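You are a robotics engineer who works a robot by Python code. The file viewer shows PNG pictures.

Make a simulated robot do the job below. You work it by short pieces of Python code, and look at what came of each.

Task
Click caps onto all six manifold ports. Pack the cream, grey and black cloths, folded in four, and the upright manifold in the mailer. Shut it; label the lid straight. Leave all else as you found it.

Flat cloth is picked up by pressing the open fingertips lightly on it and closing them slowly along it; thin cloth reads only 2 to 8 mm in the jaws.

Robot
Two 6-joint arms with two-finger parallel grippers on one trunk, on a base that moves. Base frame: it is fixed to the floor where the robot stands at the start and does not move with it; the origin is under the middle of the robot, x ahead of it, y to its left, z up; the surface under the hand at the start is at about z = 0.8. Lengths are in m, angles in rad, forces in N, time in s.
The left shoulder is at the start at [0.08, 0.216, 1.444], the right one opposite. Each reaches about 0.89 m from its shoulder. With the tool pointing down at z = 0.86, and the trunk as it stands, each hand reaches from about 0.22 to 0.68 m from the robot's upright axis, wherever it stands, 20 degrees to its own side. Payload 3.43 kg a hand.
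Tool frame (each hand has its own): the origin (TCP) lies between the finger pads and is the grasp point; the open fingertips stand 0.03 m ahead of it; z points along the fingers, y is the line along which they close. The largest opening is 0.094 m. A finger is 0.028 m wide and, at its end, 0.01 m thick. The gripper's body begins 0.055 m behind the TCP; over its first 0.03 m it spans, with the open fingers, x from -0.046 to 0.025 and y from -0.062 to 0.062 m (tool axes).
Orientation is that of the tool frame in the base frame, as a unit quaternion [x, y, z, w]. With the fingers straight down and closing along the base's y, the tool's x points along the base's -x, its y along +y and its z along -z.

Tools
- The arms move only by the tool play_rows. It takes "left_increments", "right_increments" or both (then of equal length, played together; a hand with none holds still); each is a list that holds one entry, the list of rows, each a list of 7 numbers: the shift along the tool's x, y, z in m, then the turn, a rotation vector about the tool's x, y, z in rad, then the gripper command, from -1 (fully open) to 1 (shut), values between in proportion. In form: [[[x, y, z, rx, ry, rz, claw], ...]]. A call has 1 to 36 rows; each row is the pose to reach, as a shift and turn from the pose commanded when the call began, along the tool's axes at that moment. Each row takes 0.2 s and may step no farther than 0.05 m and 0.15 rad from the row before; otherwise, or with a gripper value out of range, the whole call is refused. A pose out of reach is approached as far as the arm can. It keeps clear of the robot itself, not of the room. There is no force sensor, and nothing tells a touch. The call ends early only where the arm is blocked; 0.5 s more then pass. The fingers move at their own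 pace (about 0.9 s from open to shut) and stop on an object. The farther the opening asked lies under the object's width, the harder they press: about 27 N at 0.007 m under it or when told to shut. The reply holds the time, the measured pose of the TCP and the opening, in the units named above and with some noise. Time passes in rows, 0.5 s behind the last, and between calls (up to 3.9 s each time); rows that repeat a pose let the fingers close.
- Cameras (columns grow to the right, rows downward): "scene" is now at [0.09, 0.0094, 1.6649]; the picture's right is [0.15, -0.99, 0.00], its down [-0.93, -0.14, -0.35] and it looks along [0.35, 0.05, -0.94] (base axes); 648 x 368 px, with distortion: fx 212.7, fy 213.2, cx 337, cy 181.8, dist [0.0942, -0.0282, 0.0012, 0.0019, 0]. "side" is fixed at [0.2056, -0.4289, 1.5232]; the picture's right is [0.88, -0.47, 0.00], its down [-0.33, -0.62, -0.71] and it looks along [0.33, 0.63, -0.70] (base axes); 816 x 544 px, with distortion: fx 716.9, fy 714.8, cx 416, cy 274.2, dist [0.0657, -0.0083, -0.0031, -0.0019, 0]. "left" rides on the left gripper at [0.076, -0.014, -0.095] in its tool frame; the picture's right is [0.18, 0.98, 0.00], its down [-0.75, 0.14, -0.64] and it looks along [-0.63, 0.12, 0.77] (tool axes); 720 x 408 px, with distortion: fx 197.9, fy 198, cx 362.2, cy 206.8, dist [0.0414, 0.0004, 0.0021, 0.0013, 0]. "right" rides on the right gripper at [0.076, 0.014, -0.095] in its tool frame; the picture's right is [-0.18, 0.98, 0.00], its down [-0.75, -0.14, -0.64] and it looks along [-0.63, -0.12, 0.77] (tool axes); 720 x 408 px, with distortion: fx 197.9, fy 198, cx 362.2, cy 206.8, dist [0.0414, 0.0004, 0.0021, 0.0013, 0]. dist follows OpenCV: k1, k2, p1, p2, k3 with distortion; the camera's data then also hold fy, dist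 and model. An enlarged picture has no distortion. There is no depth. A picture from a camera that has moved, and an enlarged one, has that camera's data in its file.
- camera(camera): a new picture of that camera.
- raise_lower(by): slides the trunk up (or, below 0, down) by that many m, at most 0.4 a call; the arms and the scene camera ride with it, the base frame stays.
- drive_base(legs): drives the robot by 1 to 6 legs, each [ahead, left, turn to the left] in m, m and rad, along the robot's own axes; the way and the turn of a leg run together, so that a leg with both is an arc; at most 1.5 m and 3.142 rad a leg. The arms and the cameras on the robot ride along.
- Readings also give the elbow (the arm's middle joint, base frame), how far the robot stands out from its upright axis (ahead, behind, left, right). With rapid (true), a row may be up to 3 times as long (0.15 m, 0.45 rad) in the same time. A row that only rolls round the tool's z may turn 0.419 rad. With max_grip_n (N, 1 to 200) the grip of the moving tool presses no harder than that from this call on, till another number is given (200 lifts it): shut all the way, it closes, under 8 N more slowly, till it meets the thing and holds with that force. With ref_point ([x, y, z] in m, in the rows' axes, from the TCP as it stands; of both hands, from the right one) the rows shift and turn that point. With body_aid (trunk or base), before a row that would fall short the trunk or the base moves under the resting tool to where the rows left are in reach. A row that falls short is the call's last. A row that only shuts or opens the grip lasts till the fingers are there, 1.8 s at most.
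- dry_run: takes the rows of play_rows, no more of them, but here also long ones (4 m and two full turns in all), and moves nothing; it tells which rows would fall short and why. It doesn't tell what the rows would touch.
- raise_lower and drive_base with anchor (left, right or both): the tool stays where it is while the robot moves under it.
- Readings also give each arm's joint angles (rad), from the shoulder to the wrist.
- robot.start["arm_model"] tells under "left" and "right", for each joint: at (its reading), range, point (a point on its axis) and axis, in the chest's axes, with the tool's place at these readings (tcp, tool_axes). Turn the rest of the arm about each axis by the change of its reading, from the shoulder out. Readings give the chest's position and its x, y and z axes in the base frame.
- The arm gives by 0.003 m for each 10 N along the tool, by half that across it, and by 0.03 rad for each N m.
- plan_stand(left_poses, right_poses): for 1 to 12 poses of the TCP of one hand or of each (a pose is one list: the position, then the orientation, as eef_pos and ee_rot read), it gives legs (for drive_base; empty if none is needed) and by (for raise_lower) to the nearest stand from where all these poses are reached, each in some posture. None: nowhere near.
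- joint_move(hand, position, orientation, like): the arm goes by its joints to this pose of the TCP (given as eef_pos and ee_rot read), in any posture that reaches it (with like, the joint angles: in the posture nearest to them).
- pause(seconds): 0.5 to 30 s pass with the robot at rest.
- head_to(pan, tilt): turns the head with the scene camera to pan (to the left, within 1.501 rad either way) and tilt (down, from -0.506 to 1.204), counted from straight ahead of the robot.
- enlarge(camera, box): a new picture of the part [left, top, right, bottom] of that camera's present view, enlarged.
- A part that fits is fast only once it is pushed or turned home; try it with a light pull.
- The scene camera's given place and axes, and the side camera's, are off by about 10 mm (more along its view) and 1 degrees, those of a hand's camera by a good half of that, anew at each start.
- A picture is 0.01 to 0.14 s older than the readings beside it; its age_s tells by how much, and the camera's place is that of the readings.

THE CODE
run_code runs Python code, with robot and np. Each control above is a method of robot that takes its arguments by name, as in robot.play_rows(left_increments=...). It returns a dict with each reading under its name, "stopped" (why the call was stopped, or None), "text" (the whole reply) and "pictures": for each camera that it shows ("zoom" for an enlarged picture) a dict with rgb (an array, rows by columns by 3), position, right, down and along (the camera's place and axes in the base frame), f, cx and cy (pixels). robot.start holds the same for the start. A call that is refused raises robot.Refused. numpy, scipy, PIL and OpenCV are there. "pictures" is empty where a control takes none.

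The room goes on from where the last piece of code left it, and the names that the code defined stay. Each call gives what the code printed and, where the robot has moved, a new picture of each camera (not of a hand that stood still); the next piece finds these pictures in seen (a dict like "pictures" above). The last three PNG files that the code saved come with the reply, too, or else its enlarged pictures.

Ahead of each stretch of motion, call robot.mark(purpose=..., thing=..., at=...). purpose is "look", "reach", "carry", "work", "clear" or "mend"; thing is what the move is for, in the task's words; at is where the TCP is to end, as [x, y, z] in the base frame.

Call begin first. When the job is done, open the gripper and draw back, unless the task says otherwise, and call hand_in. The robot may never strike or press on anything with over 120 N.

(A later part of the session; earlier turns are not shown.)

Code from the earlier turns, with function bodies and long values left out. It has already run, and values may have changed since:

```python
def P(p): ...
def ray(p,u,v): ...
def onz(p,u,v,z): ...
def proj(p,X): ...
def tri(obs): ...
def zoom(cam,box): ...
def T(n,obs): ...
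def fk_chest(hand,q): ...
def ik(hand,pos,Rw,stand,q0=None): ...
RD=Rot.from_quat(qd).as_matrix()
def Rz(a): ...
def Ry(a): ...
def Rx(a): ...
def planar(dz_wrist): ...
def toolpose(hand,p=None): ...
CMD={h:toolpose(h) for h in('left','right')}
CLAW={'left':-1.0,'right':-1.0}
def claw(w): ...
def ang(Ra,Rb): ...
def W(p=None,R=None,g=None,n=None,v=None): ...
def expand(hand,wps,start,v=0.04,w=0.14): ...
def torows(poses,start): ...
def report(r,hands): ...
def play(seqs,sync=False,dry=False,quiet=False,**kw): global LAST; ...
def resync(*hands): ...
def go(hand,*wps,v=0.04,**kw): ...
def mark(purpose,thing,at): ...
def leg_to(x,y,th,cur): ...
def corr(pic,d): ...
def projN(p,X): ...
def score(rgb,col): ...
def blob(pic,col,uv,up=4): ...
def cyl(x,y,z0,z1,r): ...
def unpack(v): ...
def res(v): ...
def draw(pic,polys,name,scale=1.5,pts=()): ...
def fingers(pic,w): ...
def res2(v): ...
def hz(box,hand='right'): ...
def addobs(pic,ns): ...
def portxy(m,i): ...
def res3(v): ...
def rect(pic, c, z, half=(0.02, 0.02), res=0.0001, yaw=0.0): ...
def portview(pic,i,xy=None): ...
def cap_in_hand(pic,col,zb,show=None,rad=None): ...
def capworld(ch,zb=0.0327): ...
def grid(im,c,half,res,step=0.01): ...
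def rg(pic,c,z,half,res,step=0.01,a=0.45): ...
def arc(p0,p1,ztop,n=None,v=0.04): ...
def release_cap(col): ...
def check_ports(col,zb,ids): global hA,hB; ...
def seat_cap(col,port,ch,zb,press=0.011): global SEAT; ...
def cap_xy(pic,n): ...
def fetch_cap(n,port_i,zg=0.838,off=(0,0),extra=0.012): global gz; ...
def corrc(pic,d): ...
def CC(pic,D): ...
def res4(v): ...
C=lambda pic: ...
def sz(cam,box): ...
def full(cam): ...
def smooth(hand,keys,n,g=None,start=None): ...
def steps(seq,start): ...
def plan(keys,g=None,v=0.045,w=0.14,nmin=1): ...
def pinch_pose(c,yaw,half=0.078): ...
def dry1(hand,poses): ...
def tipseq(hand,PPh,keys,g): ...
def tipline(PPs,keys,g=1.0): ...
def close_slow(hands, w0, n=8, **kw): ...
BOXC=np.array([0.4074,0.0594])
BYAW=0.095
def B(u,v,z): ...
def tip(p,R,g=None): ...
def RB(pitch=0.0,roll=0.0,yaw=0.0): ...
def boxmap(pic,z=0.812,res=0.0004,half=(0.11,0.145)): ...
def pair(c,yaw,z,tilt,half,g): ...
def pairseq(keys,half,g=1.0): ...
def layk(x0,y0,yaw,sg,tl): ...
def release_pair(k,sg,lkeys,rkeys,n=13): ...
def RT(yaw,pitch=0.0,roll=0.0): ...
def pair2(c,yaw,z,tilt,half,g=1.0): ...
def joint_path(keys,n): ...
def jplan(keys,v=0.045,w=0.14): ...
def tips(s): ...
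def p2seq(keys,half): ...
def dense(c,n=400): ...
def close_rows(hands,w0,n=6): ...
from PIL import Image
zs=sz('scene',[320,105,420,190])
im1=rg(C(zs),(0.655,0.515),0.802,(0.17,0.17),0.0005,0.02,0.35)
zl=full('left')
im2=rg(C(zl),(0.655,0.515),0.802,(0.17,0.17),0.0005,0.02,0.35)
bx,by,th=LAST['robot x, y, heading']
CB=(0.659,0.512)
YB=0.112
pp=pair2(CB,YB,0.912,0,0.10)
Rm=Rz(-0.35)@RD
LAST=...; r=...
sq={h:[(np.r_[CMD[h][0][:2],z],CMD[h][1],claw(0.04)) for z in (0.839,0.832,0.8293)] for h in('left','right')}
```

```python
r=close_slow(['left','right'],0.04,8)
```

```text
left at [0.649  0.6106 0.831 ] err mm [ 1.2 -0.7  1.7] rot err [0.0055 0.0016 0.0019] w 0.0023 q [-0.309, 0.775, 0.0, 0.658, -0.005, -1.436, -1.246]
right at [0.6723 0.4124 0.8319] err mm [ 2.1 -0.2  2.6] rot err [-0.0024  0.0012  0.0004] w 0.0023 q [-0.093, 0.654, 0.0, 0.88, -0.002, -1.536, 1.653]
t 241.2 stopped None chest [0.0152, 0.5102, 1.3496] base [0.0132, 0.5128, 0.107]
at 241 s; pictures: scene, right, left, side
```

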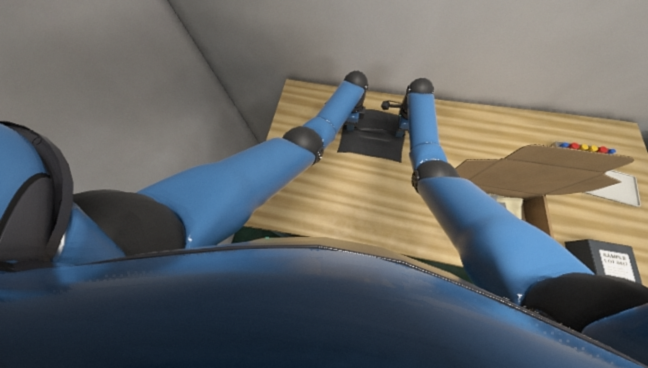

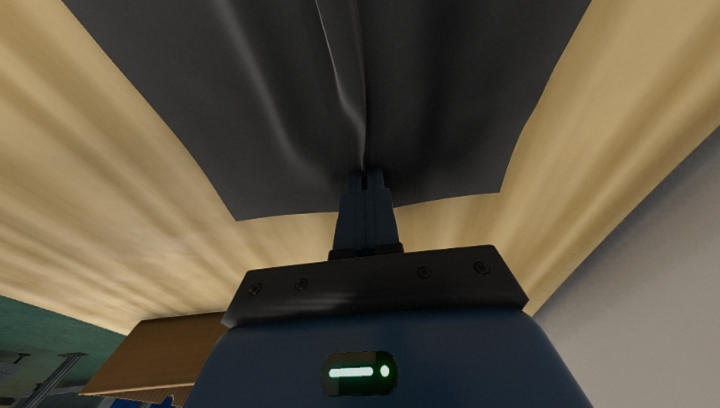

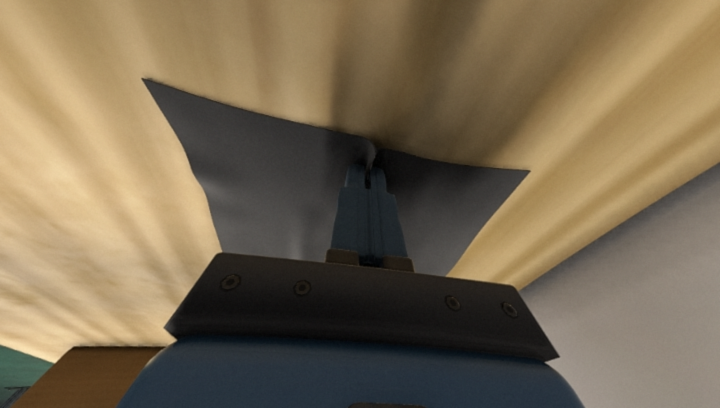

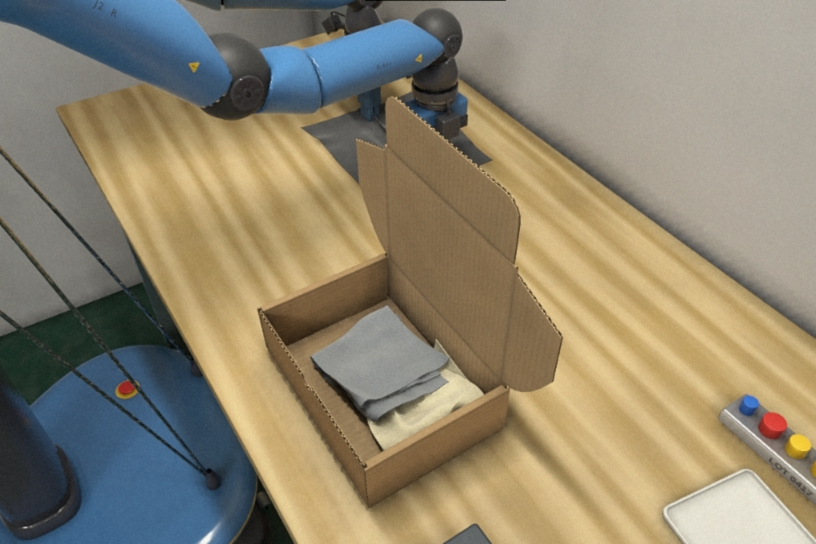

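```python
ks=layk(CB[0],CB[1],YB,-1,0.3)
mark('work','black cloth (first fold)',p2seq(ks,0.10)['right'][-1][0])
z0=LAST['chest position'][2]
r=robot.raise_lower(by=0.094); LAST=r
dz=r['chest position'][2]-z0
for h in ('left','right'): CMD[h]=(CMD[h][0]+[0,0,dz],CMD[h][1])
print(dz,r['left_gripper_width'],r['right_gripper_width'],r['left_eef_pos'],r['right_eef_pos'],CMD['left'][0],CMD['right'][0])
if min(r['left_gripper_width'],r['right_gripper_width'])>0.0015:
    up=[(CB[0],CB[1],YB,z,0.0) for z in (0.905,0.922,0.936,0.939)]
    sq=p2seq(up+ks,0.10)
    print([steps(sq[h],CMD[h]) for h in sq])
    rr=play(sq,dry=True)
    if 'every row is in reach' in rr['text']: play(sq)
```

```text
0.09489999999999998 0.0023 0.0023 [0.65, 0.6117, 0.9235] [0.6715, 0.4113, 0.9223] [0.6478 0.6114 0.9242] [0.6702 0.4126 0.9242]
[(np.float64(0.033019688838418375), 0.04500000000000004), (np.float64(0.033019688838418375), 0.04500000000000004)]
dry 14 every row is in reach
left at [0.4602 0.5896 0.8408] err mm [ 1.1 -0.5  0.1] rot err [0.0024 0.0025 0.0037] w 0.0021 q [-0.531, 0.017, 0.0, 1.527, -0.161, -1.292, -1.0]
right at [0.4834 0.3913 0.8398] err mm [ 1.9 -0.1 -0.8] rot err [0.0023 0.0007 0.0008] w 0.0023 q [-0.155, -0.105, 0.0, 1.649, -0.042, -1.25, 1.721]
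t 246.4 stopped None chest [0.0162, 0.5102, 1.4445] base [0.0132, 0.5128, 0.107]
at 246 s; pictures: scene, right, left, side
```

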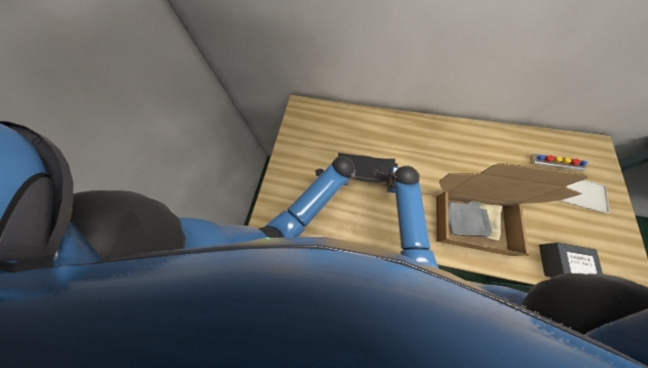

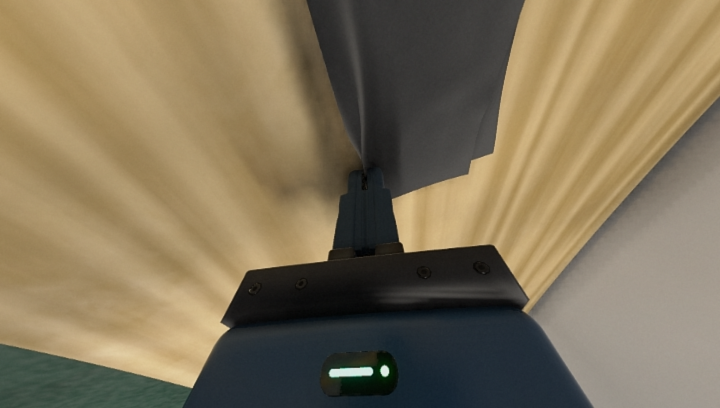

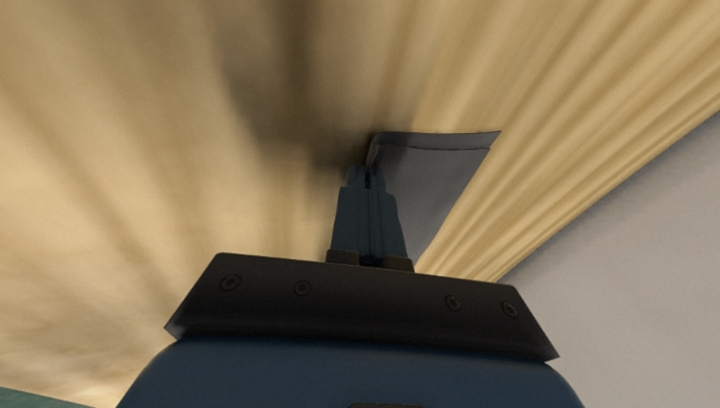

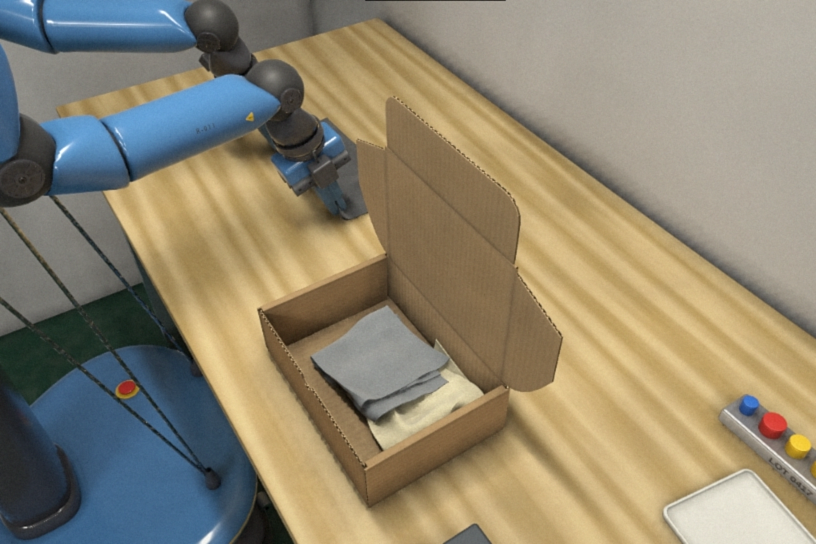

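```python
zs=sz('scene',[315,135,415,200]); zr=full('right'); zl=full('left')
ims=[rg(C(z),(0.54,0.50),0.804,(0.10,0.17),0.0005,0.02,0.25) for z in (zs,zr,zl)]
ims=[np.clip((i/255.)**0.6*255,0,255).astype(np.uint8) for i in ims]
Image.fromarray(np.vstack(ims)).save('a.png')
```

```text
at 246 s; pictures: a.png
```

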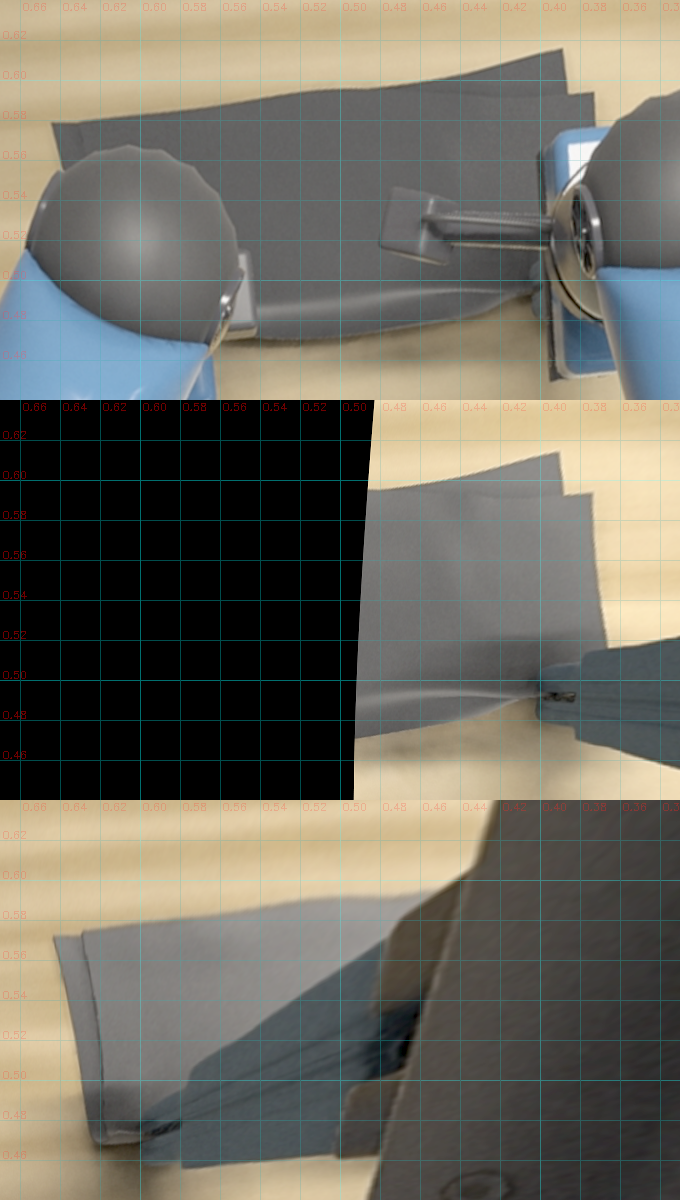

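```python
def release_p2(k,sg,lkeys,rkeys,n,gl,gr):
    x,y,yaw,z,tl=k; c,s_=np.cos(yaw),np.sin(yaw)
    ks=[(x,y,yaw,z,tl,claw(0.014)),(x+sg*0.012*c,y+sg*0.012*s_,yaw,z+0.001,tl,claw(0.016)),(x+sg*0.026*c,y+sg*0.026*s_,yaw,z+0.008,tl*0.9,claw(0.018)),(x+sg*0.03*c,y+sg*0.03*s_,yaw,z+0.03,tl*0.7,claw(0.02))]
    sq=p2seq(ks,0.10); old=dict(CLAW); CLAW.update(left=claw(0.02),right=claw(0.02))
    sq['left']+=smooth('left',lkeys,n,gl,sq['left'][-1][:2]); sq['right']+=smooth('right',rkeys,n,gr,sq['right'][-1][:2]); CLAW.update(old)
    print([steps(sq[h],CMD[h]) for h in sq]); return sq
RS=Rz(0.11)@RD
sq=release_p2(ks[-1],-1,[((0.42,0.66,0.92),Rz(0.11-np.pi/2)@RD),((0.40,0.76,0.94),Rz(0.11-np.pi/2)@RD)],
   [((0.47,0.41,0.895),Rz(-1.0)@RD),((0.51,0.46,0.90),Rz(-0.3)@RD),((0.532,0.505,0.885),RS)],14,claw(0.04),claw(0.08))
rr=play(sq,dry=True)
if 'every row is in reach' in rr['text'] and all(steps(sq[h],CMD[h])[1]<0.149 for h in sq):
    mark('reach','black cloth (second fold)',(0.532,0.505,0.83))
    play(sq)
```

```text
[(np.float64(0.022540565288104004), 0.059999999999999984), (np.float64(0.022540565288104004), 0.1251009885238691)]
dry 18 every row is in reach
left at [0.4011 0.759  0.9401] err mm [ 1.1 -1.   0.1] rot err [0.0007 0.0041 0.0013] w 0.0403 q [-0.019, -0.056, 0.0, 1.948, 0.0, -1.895, -1.541]
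right at [0.5335 0.505  0.8844] err mm [ 1.5 -0.  -0.6] rot err [0.0003 0.0013 0.0001] w 0.08 q [-0.349, 0.304, 0.0, 1.319, 0.0, -1.623, 0.34]
t 251.5 stopped None chest [0.0159, 0.5103, 1.4445] base [0.0131, 0.5128, 0.107]
at 251 s; pictures: scene, right, left, side
```

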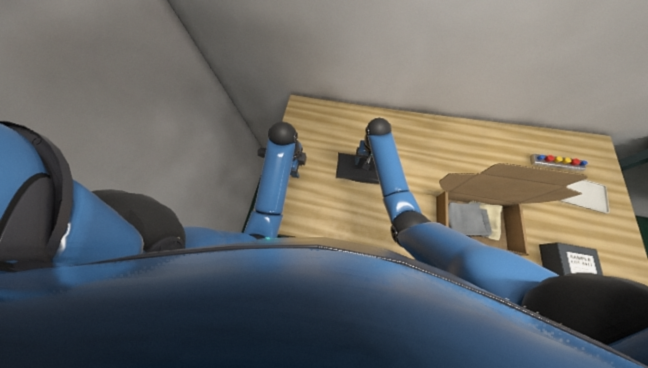

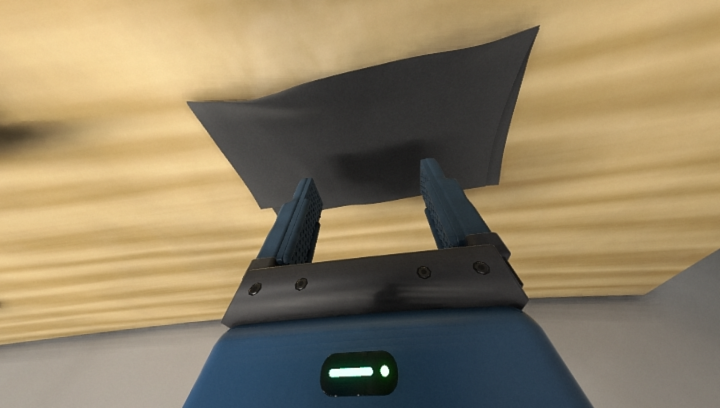

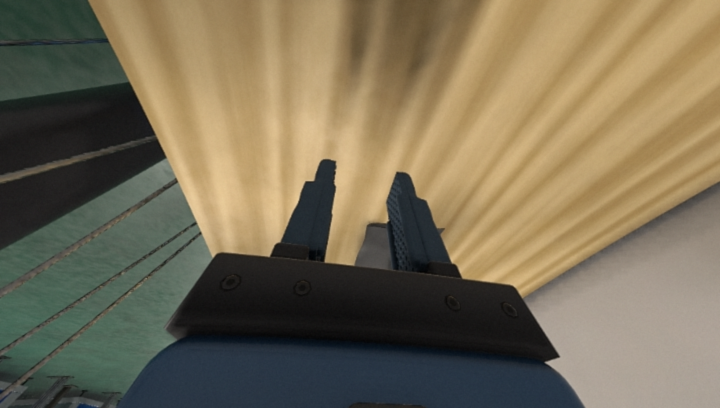

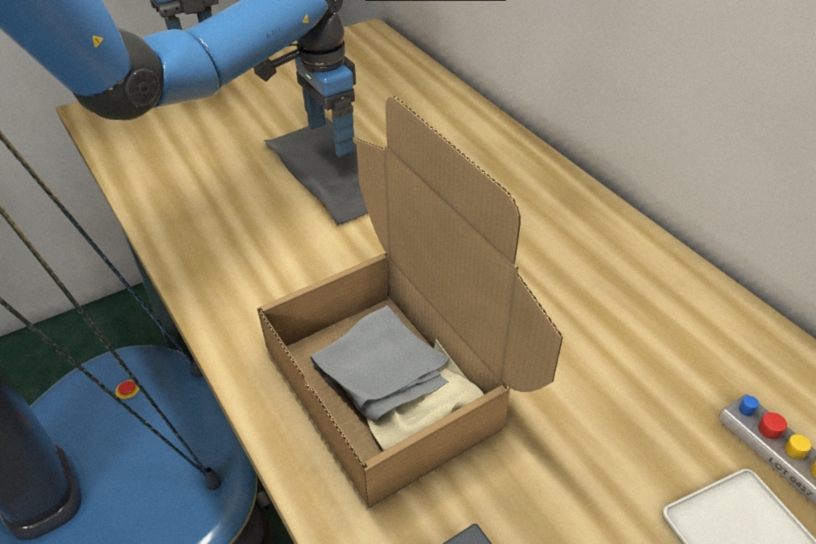

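```python
zr=full('right'); zs=sz('side',[240,100,400,240])
ims=[rg(C(z),(0.53,0.50),0.805,(0.10,0.17),0.0004,0.02,0.25) for z in (zr,zs)]
ims=[np.clip((i/255.)**0.6*255,0,255).astype(np.uint8) for i in ims]
Image.fromarray(np.vstack(ims)).save('a.png')
```

```text
at 251 s; pictures: a.png
```

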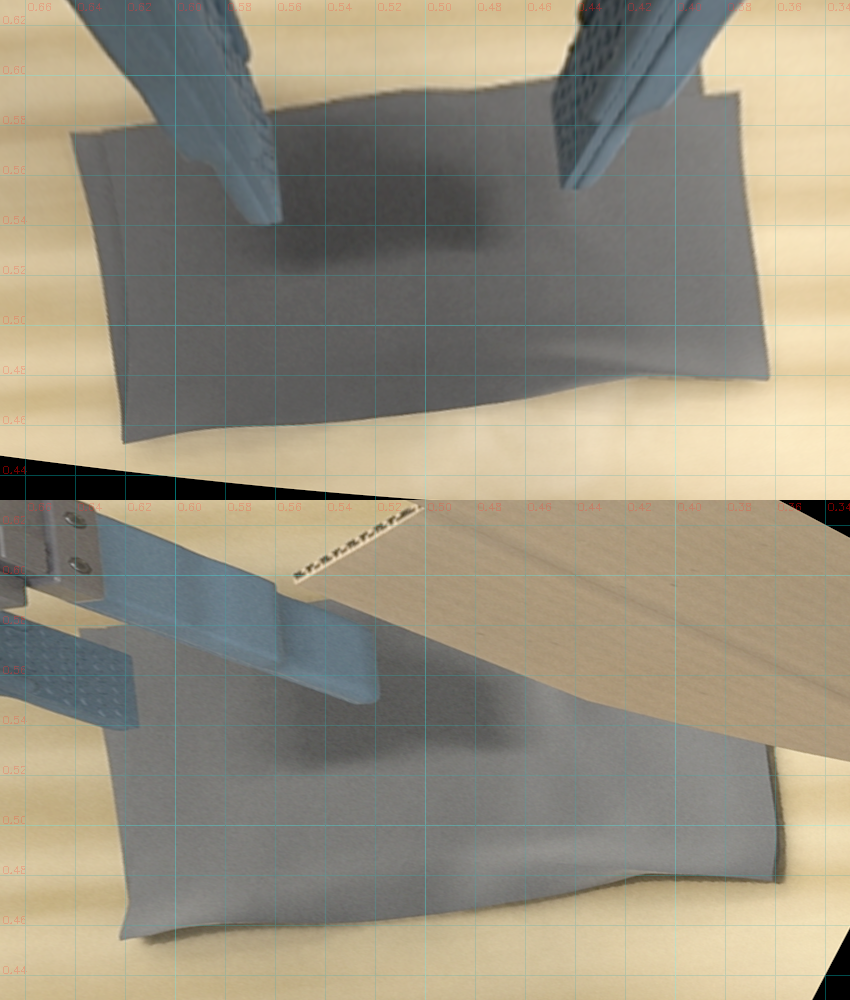

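```python
P2=np.array([0.5275,0.503])
mark('reach','black cloth (second fold)',(*P2,0.831))
sq={'right':[(np.r_[P2+(CMD['right'][0][:2]-P2)*f,z],RS,claw(0.08)) for f,z in ((0.5,0.868),(0.1,0.848),(0,0.836),(0,0.831))]}
play(sq)
p,R=toolpose('right')
if p[2]>0.8318:
    ws=np.linspace(0.08,0.016,13)[1:]
    play({'right':[(CMD['right'][0]+[0,0,-0.0001*(i%2==0)],RS,claw(w)) for i,w in enumerate(ws)]+[(np.r_[P2,0.8335],RS,claw(0.014)),(np.r_[P2,0.8355],RS,claw(0.008)),(np.r_[P2,0.8355],RS,1.0)]})
z1=sz('side',[230,100,400,240]); z2=hz([250,60,470,230])
```

```text
right at [0.5291 0.503  0.8327] err mm [1.6 0.  1.7] rot err [ 0.0003  0.0005 -0.0007] w 0.08 q [-0.349, 0.314, 0.0, 1.138, 0.0, -1.452, 0.34]
t 252.6 stopped None chest [0.015, 0.5101, 1.4446] base [0.0132, 0.5128, 0.107]
right at [0.5286 0.5025 0.8347] err mm [ 1.1 -0.5 -0.8] rot err [ 0.0025 -0.0005  0.001 ] w 0.0099 q [-0.349, 0.307, 0.0, 1.157, 0.002, -1.461, 0.337]
t 257.2 stopped None chest [0.0159, 0.5103, 1.4445] base [0.0132, 0.5128, 0.107]
at 257 s; pictures: scene, right, side, 593_zoom.png, 594_zoom.png
```

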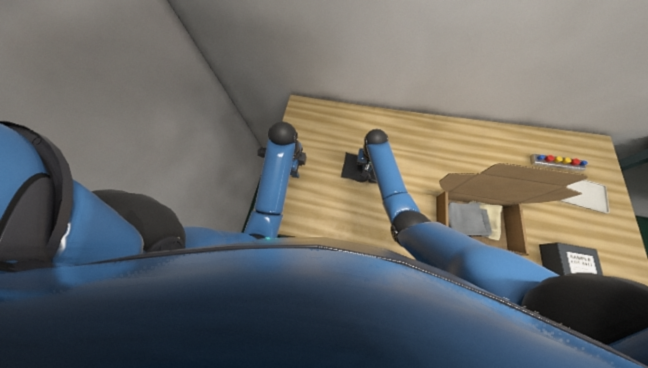

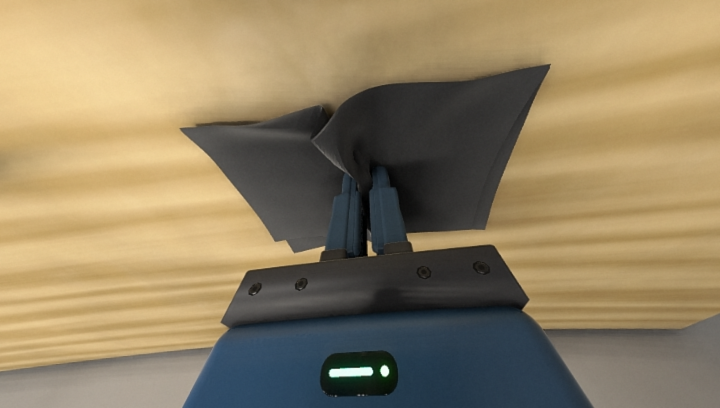

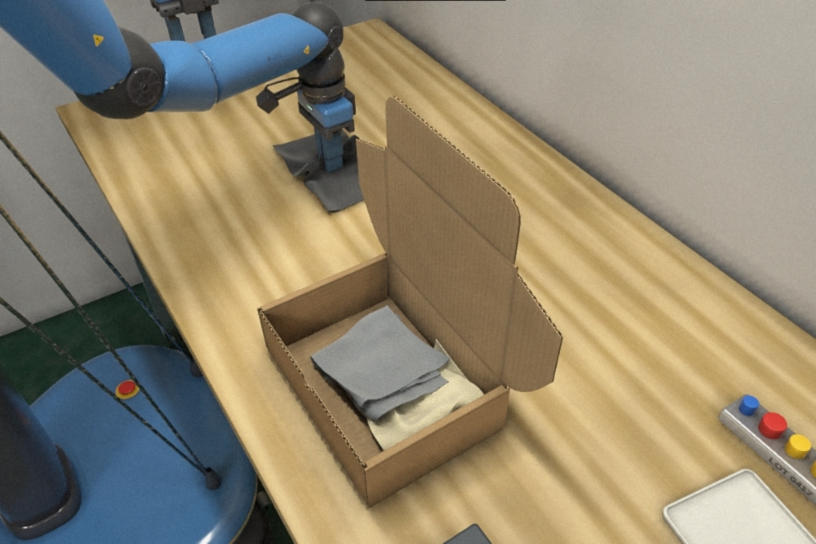

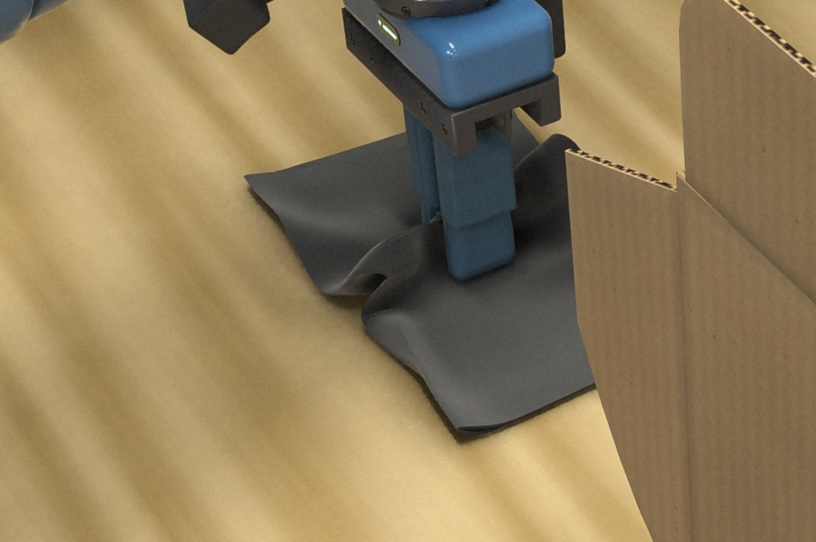

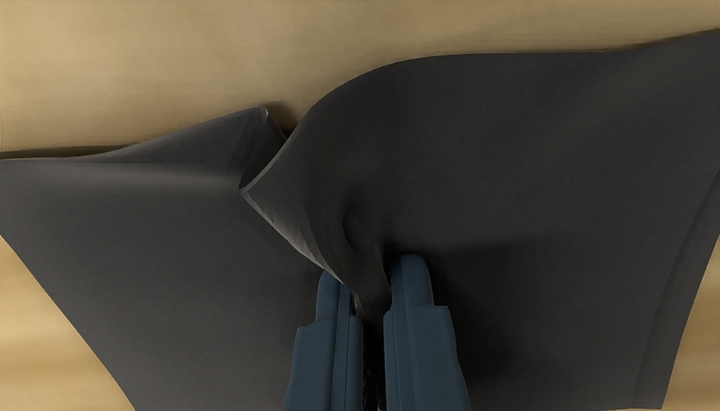

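```python
mark('carry','black cloth',B(0.014,-0.03,0.865))
play({'right':[(np.r_[P2,z],RS,1.0) for z in (0.839,0.845,0.853,0.862,0.872)]})
z1=sz('side',[230,90,400,230]); z2=hz([200,40,520,260]); z3=sz('scene',[325,135,405,195])
```

```text
right at [0.529  0.5027 0.8712] err mm [ 1.5 -0.3 -0.8] rot err [ 0.0027 -0.0004  0.001 ] w 0.0099 q [-0.347, 0.29, 0.0, 1.299, 0.002, -1.585, 0.337]
t 258.6 stopped None chest [0.0158, 0.5102, 1.4445] base [0.0132, 0.5128, 0.107]
at 259 s; pictures: scene, right, side, 598_zoom.png, 599_zoom.png, 600_zoom.png
```

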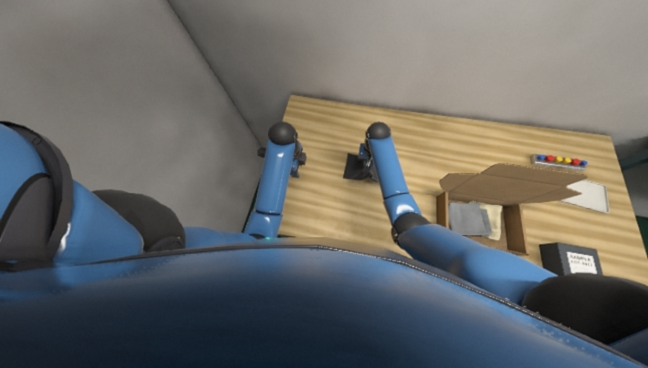

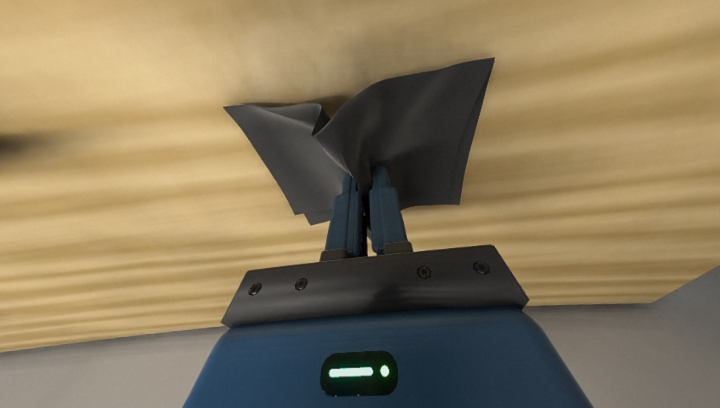

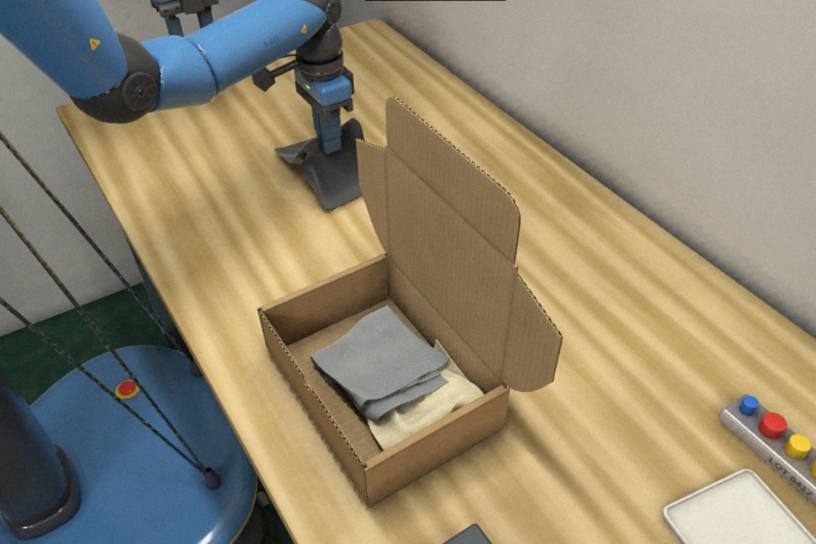

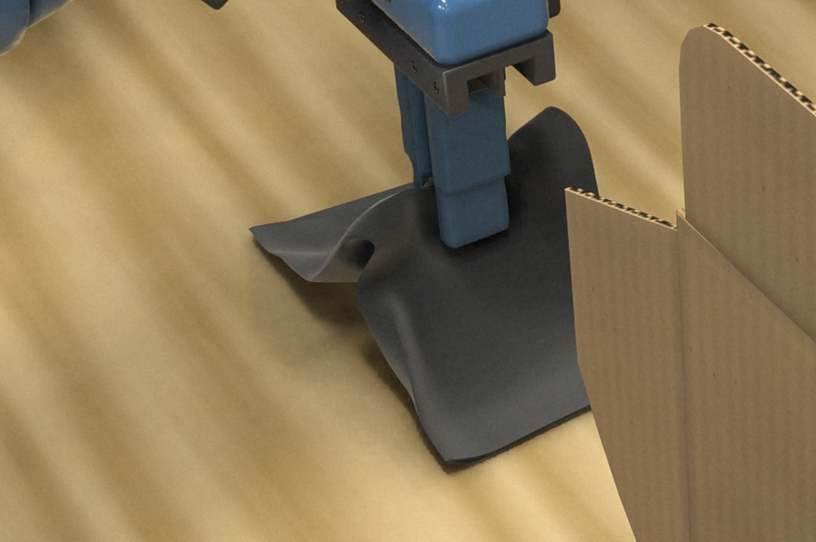

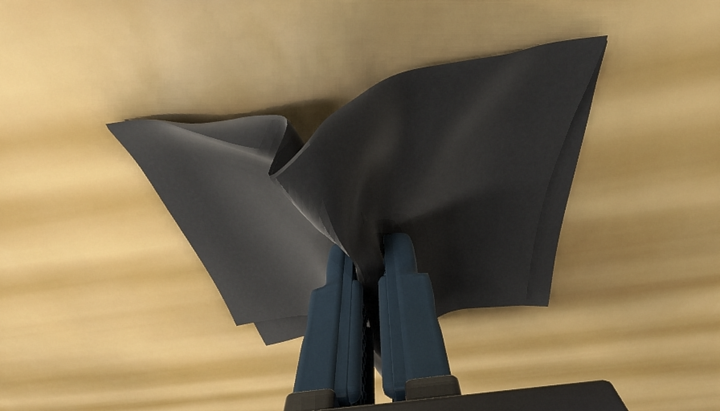

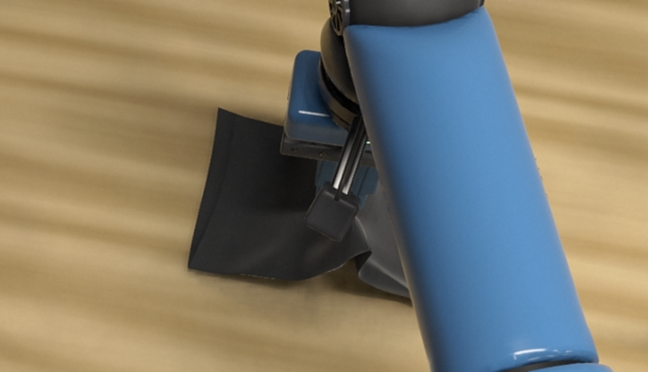

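```python
keys=[tip((0.522,0.503,0.89),RB(0.04)),tip((0.49,0.49,0.955),RB(0.14)),tip((0.42,0.41,0.998),RB(0.24)),tip(B(-0.005,0.22,1.005),RB(0.26)),tip(B(0.010,0.12,1.003),RB(0.26)),tip(B(0.014,0.06,0.995),RB(0.24))]
sq=plan({'right':keys},v=0.028)
rr=play(sq,dry=True)
if 'every row is in reach' in rr['text']: play(sq)
z1=sz('side',[240,150,520,400])
```

```text
dry 23 every row is in reach
right at [0.4091 0.1193 1.0241] err mm [ 0.6 -0.4  0. ] rot err [0.003  0.0003 0.001 ] w 0.0099 q [0.763, -0.04, 0.0, 2.187, 0.182, -1.967, -0.674]
t 263.8 stopped None chest [0.0158, 0.5103, 1.4445] base [0.0131, 0.5128, 0.107]
at 264 s; pictures: scene, right, side, 605_zoom.png
```

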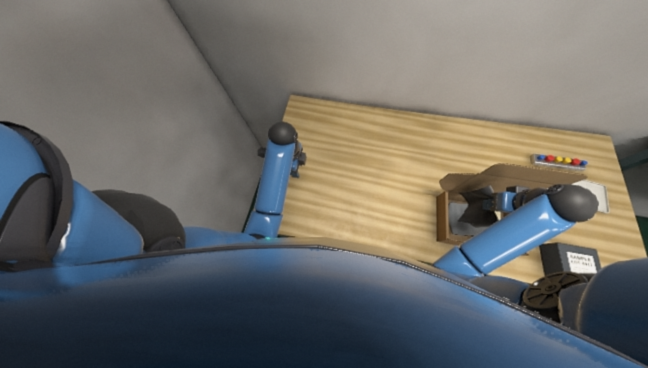

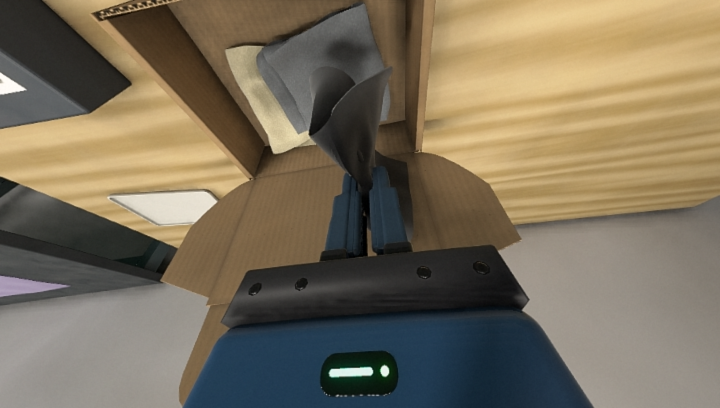

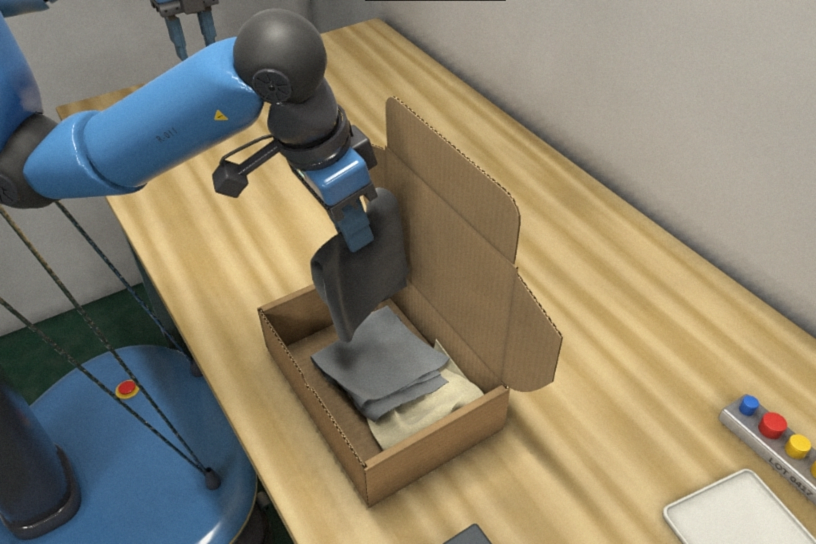

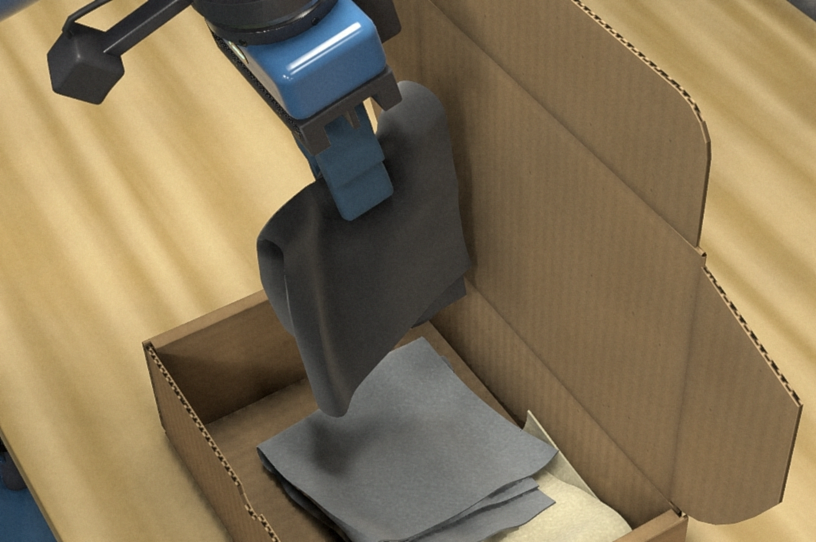

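```python
zr=hz([210,0,430,200]); zs=sz('side',[280,170,500,440]); zc=sz('scene',[430,160,540,250])
def br(p,g=0.7): return np.clip((p['rgb']/255.)**g*255,0,255).astype(np.uint8)
Image.fromarray(br(zr)).save('a.png');Image.fromarray(br(zs)).save('b.png');Image.fromarray(br(zc)).save('c.png')
print(zr['rgb'].shape,zs['rgb'].shape,zc['rgb'].shape)
```

```text
(411, 720, 3) (542, 816, 3) (372, 648, 3)
at 264 s; pictures: a.png, b.png, c.png
```

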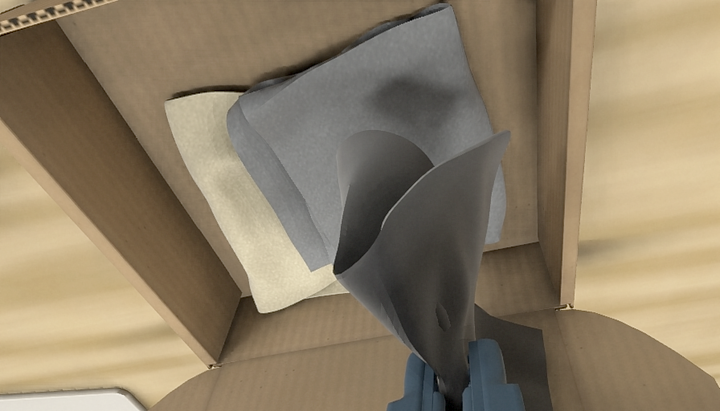

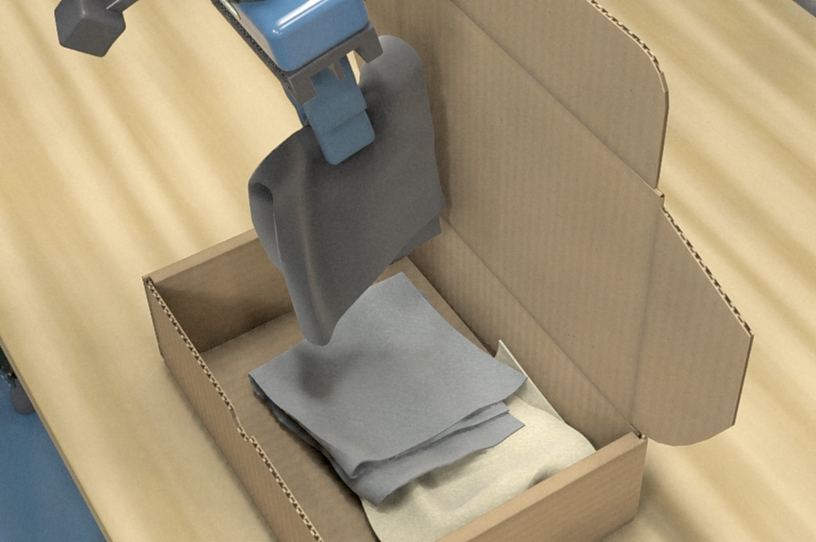

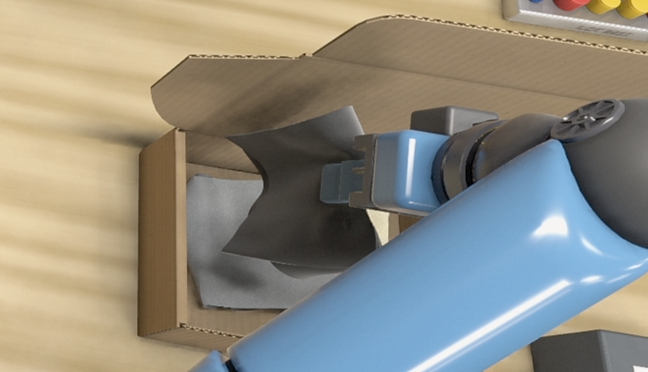

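```python
def ub(X): return np.round(np.r_[Rz(-BYAW)[:2,:2]@(np.array(X)[:2]-BOXC),X[2]],4)
for n,obs in dict(leftnear=[(C(zr),508,131),(C(zc),223,254)],rightnear=[(C(zr),365,131),(C(zs),322,345)],leftfar=[(C(zc),227,137),(C(zs),441,232)],
   greyNL=[(C(zr),449,5),(C(zs),250,376),(C(zc),202,305)],greyFL=[(C(zr),498,241),(C(zs),402,272)],greyFR=[(C(zr),311,271),(C(zs),524,427)],greyNR=[(C(zr),240,98),(C(zs),353,476)]).items():
    X,e=tri(obs); print(n,ub(X),np.round(e,4))
```

```text
leftnear [-0.0219  0.0937  0.8879] [0.0007 0.0007]
rightnear [-0.0251  0.029   0.8721] [0.0029 0.0029]
leftfar [0.0922 0.0765 0.8645] [0.0033 0.0033]
greyNL [-0.0527  0.0761  0.8148] [0.0005 0.0008 0.0004]
greyFL [0.0662 0.0889 0.828 ] [0.0002 0.0002]
greyFR [ 0.0673 -0.05    0.8181] [0.0004 0.0004]
greyNR [-0.0417 -0.0353  0.8346] [0.0006 0.0006]
at 264 s; pictures: none, as the robot has not moved
```

```python
U=0.011
lay=[(0.066,0.982,0.20,0.05),(0.076,0.968,0.15,0.11),(0.083,0.957,0.11,0.16),(0.074,0.950,0.10,0.18),(0.056,0.945,0.10,0.21),(0.037,0.937,0.10,0.24),(0.019,0.924,0.10,0.27),(0.002,0.906,0.10,0.31),(-0.013,0.886,0.10,0.35),(-0.026,0.866,0.10,0.38),(-0.035,0.851,0.10,0.40),(-0.040,0.844,0.10,0.40)]
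sq={'right':[tip(B(U,v,z),RB(p,r),1.0) for v,z,p,r in lay]}
print(steps(sq['right'],CMD['right']))
rr=play(sq,dry=True)
if 'every row is in reach' in rr['text']:
    mark('carry','black cloth',sq['right'][-1][0]); play(sq)
zs=sz('side',[280,240,520,480]); zr=hz([200,30,540,260]); zc=sz('scene',[430,170,540,260])
```

```text
(np.float64(0.025995882470828086), 0.0780976947403036)
dry 12 right hand would fall short: row 3, 4, 5, 6 (row 3: joint 5 at its end (1 is at the shoulder); short by 0.01 m and 0.052 rad; another posture of the arm reaches the last pose; with body_aid the robot looks for a place from which the rows are in reach)
at 264 s; pictures: scene, side, 611_zoom.png, 612_zoom.png, 613_zoom.png
```

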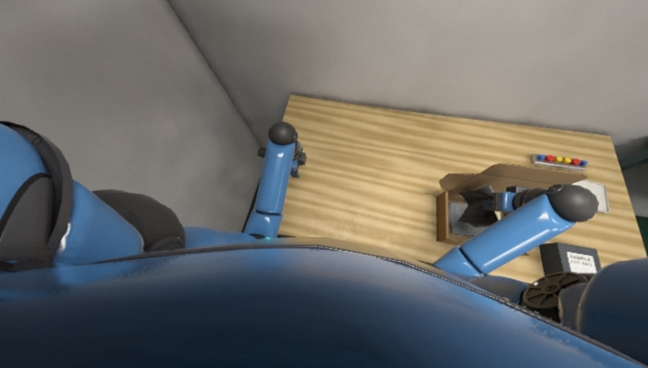

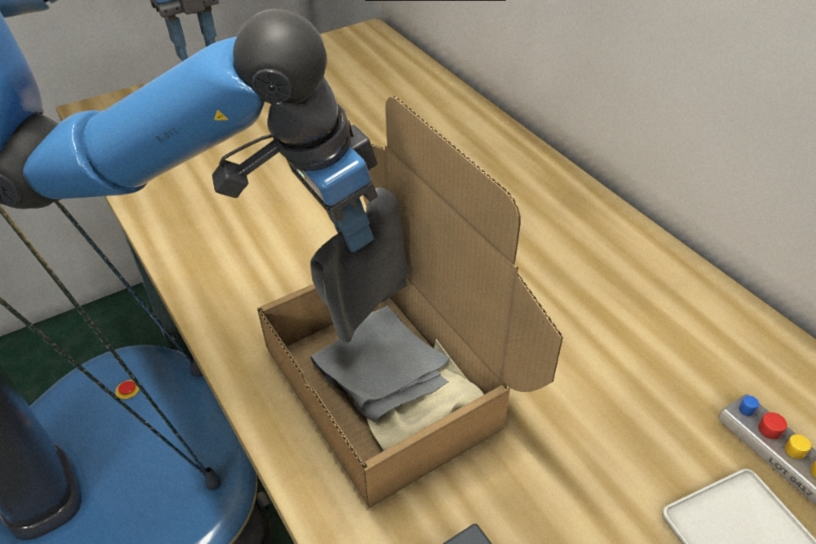

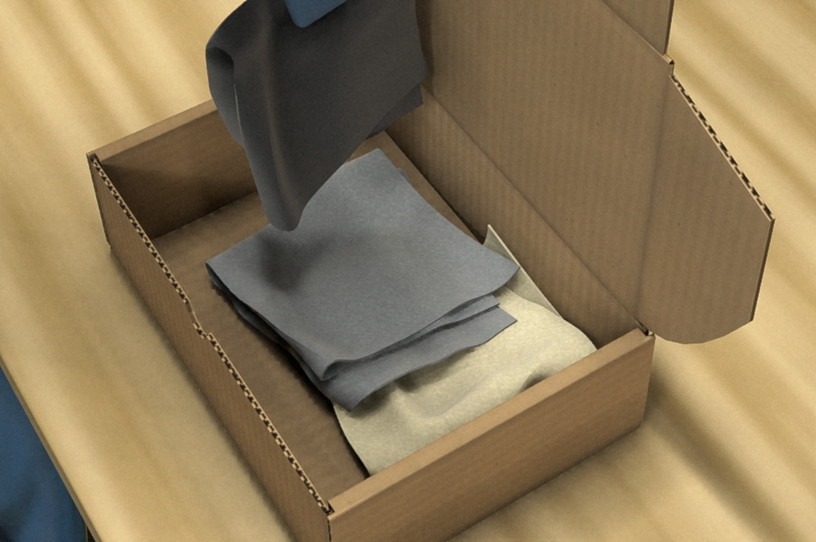

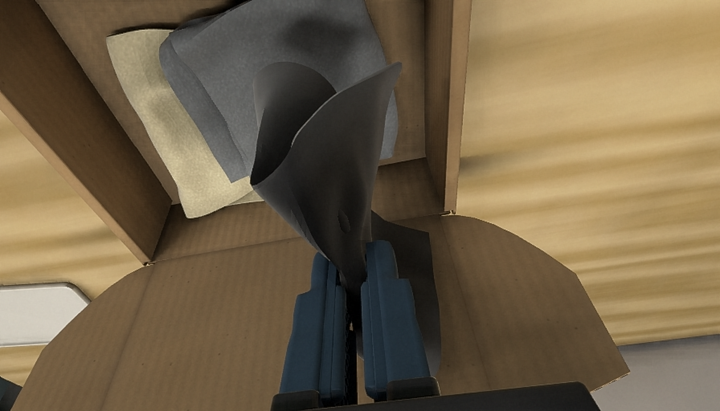

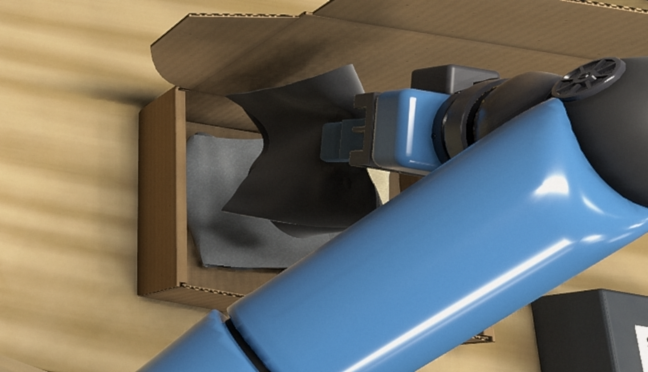

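```python
lay=[(0.066,0.982,0.20,0.01),(0.076,0.968,0.16,0.03),(0.083,0.957,0.13,0.05),(0.074,0.950,0.12,0.07),(0.056,0.945,0.11,0.10),(0.037,0.937,0.10,0.14),(0.019,0.924,0.10,0.20),(0.002,0.906,0.10,0.27),(-0.013,0.886,0.10,0.33),(-0.026,0.866,0.10,0.38),(-0.035,0.851,0.10,0.40),(-0.040,0.844,0.10,0.40)]
sq={'right':[tip(B(U,v,z),RB(p,r),1.0) for v,z,p,r in lay]}
print(steps(sq['right'],CMD['right']))
rr=play(sq,dry=True)
if 'every row is in reach' in rr['text']:
    mark('carry','black cloth',sq['right'][-1][0]); play(sq)
    zs=sz('side',[280,240,520,480]); zr=hz([200,30,540,260]); zc=sz('scene',[430,170,540,260])
```

```text
(np.float64(0.02653209749250018), 0.06999999999999997)
dry 12 every row is in reach
right at [0.4202 0.0083 0.8714] err mm [-0.1 -0.5 -0.1] rot err [ 0.0008  0.0017 -0.0052] w 0.0099 q [1.016, 0.356, 0.0, 1.145, 0.302, -1.784, -0.962]
t 267.0 stopped None chest [0.0159, 0.5101, 1.4445] base [0.0132, 0.5128, 0.107]
at 267 s; pictures: scene, right, side, 618_zoom.png, 619_zoom.png, 620_zoom.png
```

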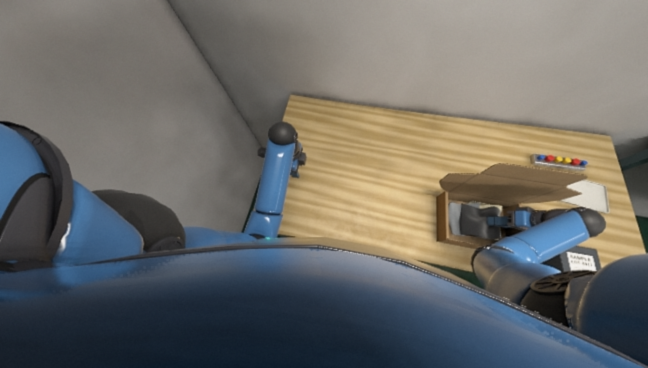

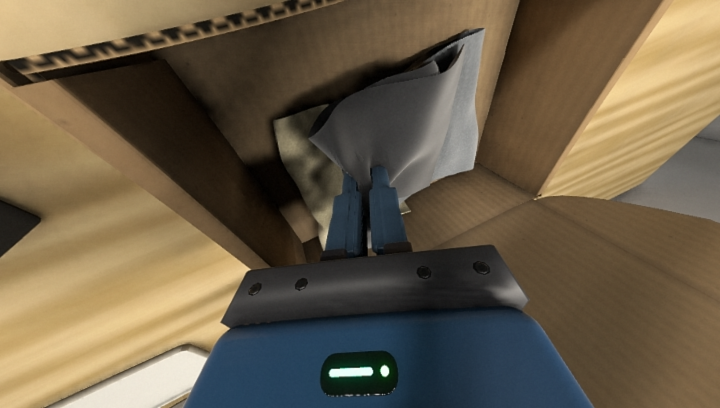

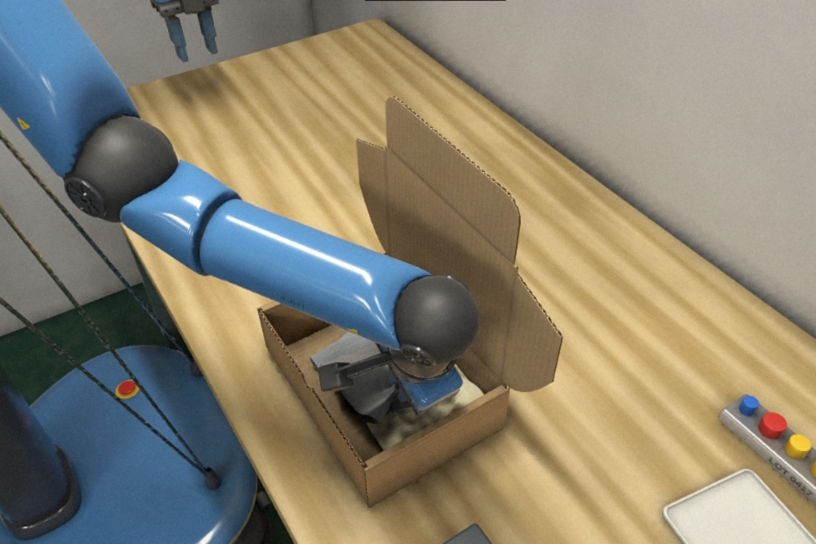

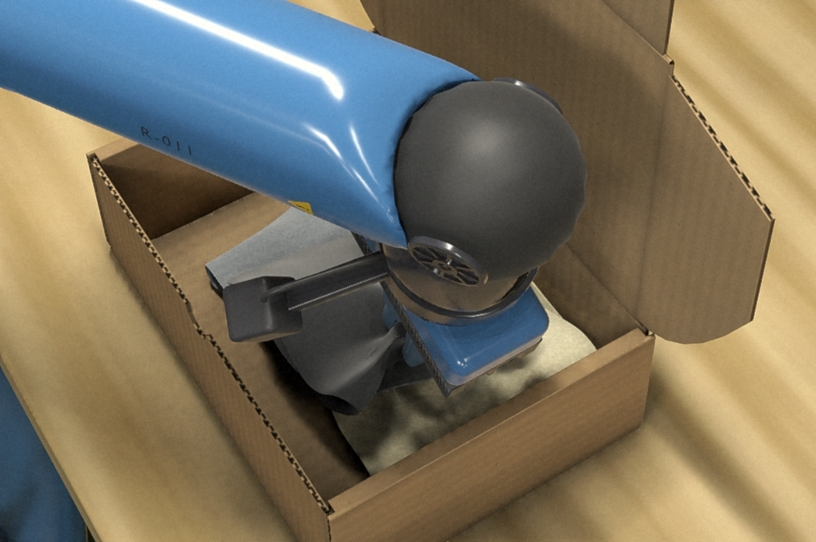

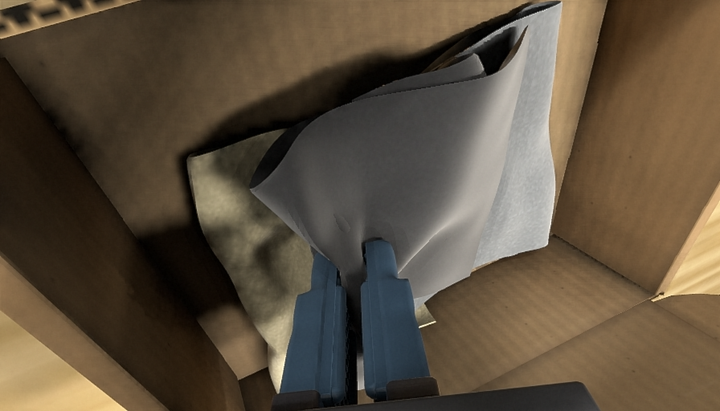

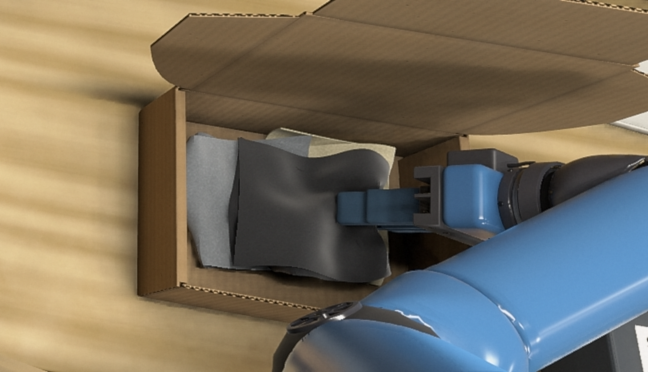

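```python
zr=hz([380,20,500,110]); zc=sz('scene',[450,195,510,245])
Image.fromarray(br(zr,0.6)).save('a.png');Image.fromarray(br(zc,0.6)).save('b.png')
zr2=full('right'); Image.fromarray(np.hstack([np.clip((boxmap(z,0.83)/255.)**0.7*255,0,255).astype(np.uint8) for z in (zr2,sz('scene',[430,170,540,260]))])).save('c.png')
```

```text
at 267 s; pictures: a.png, b.png, c.png
```

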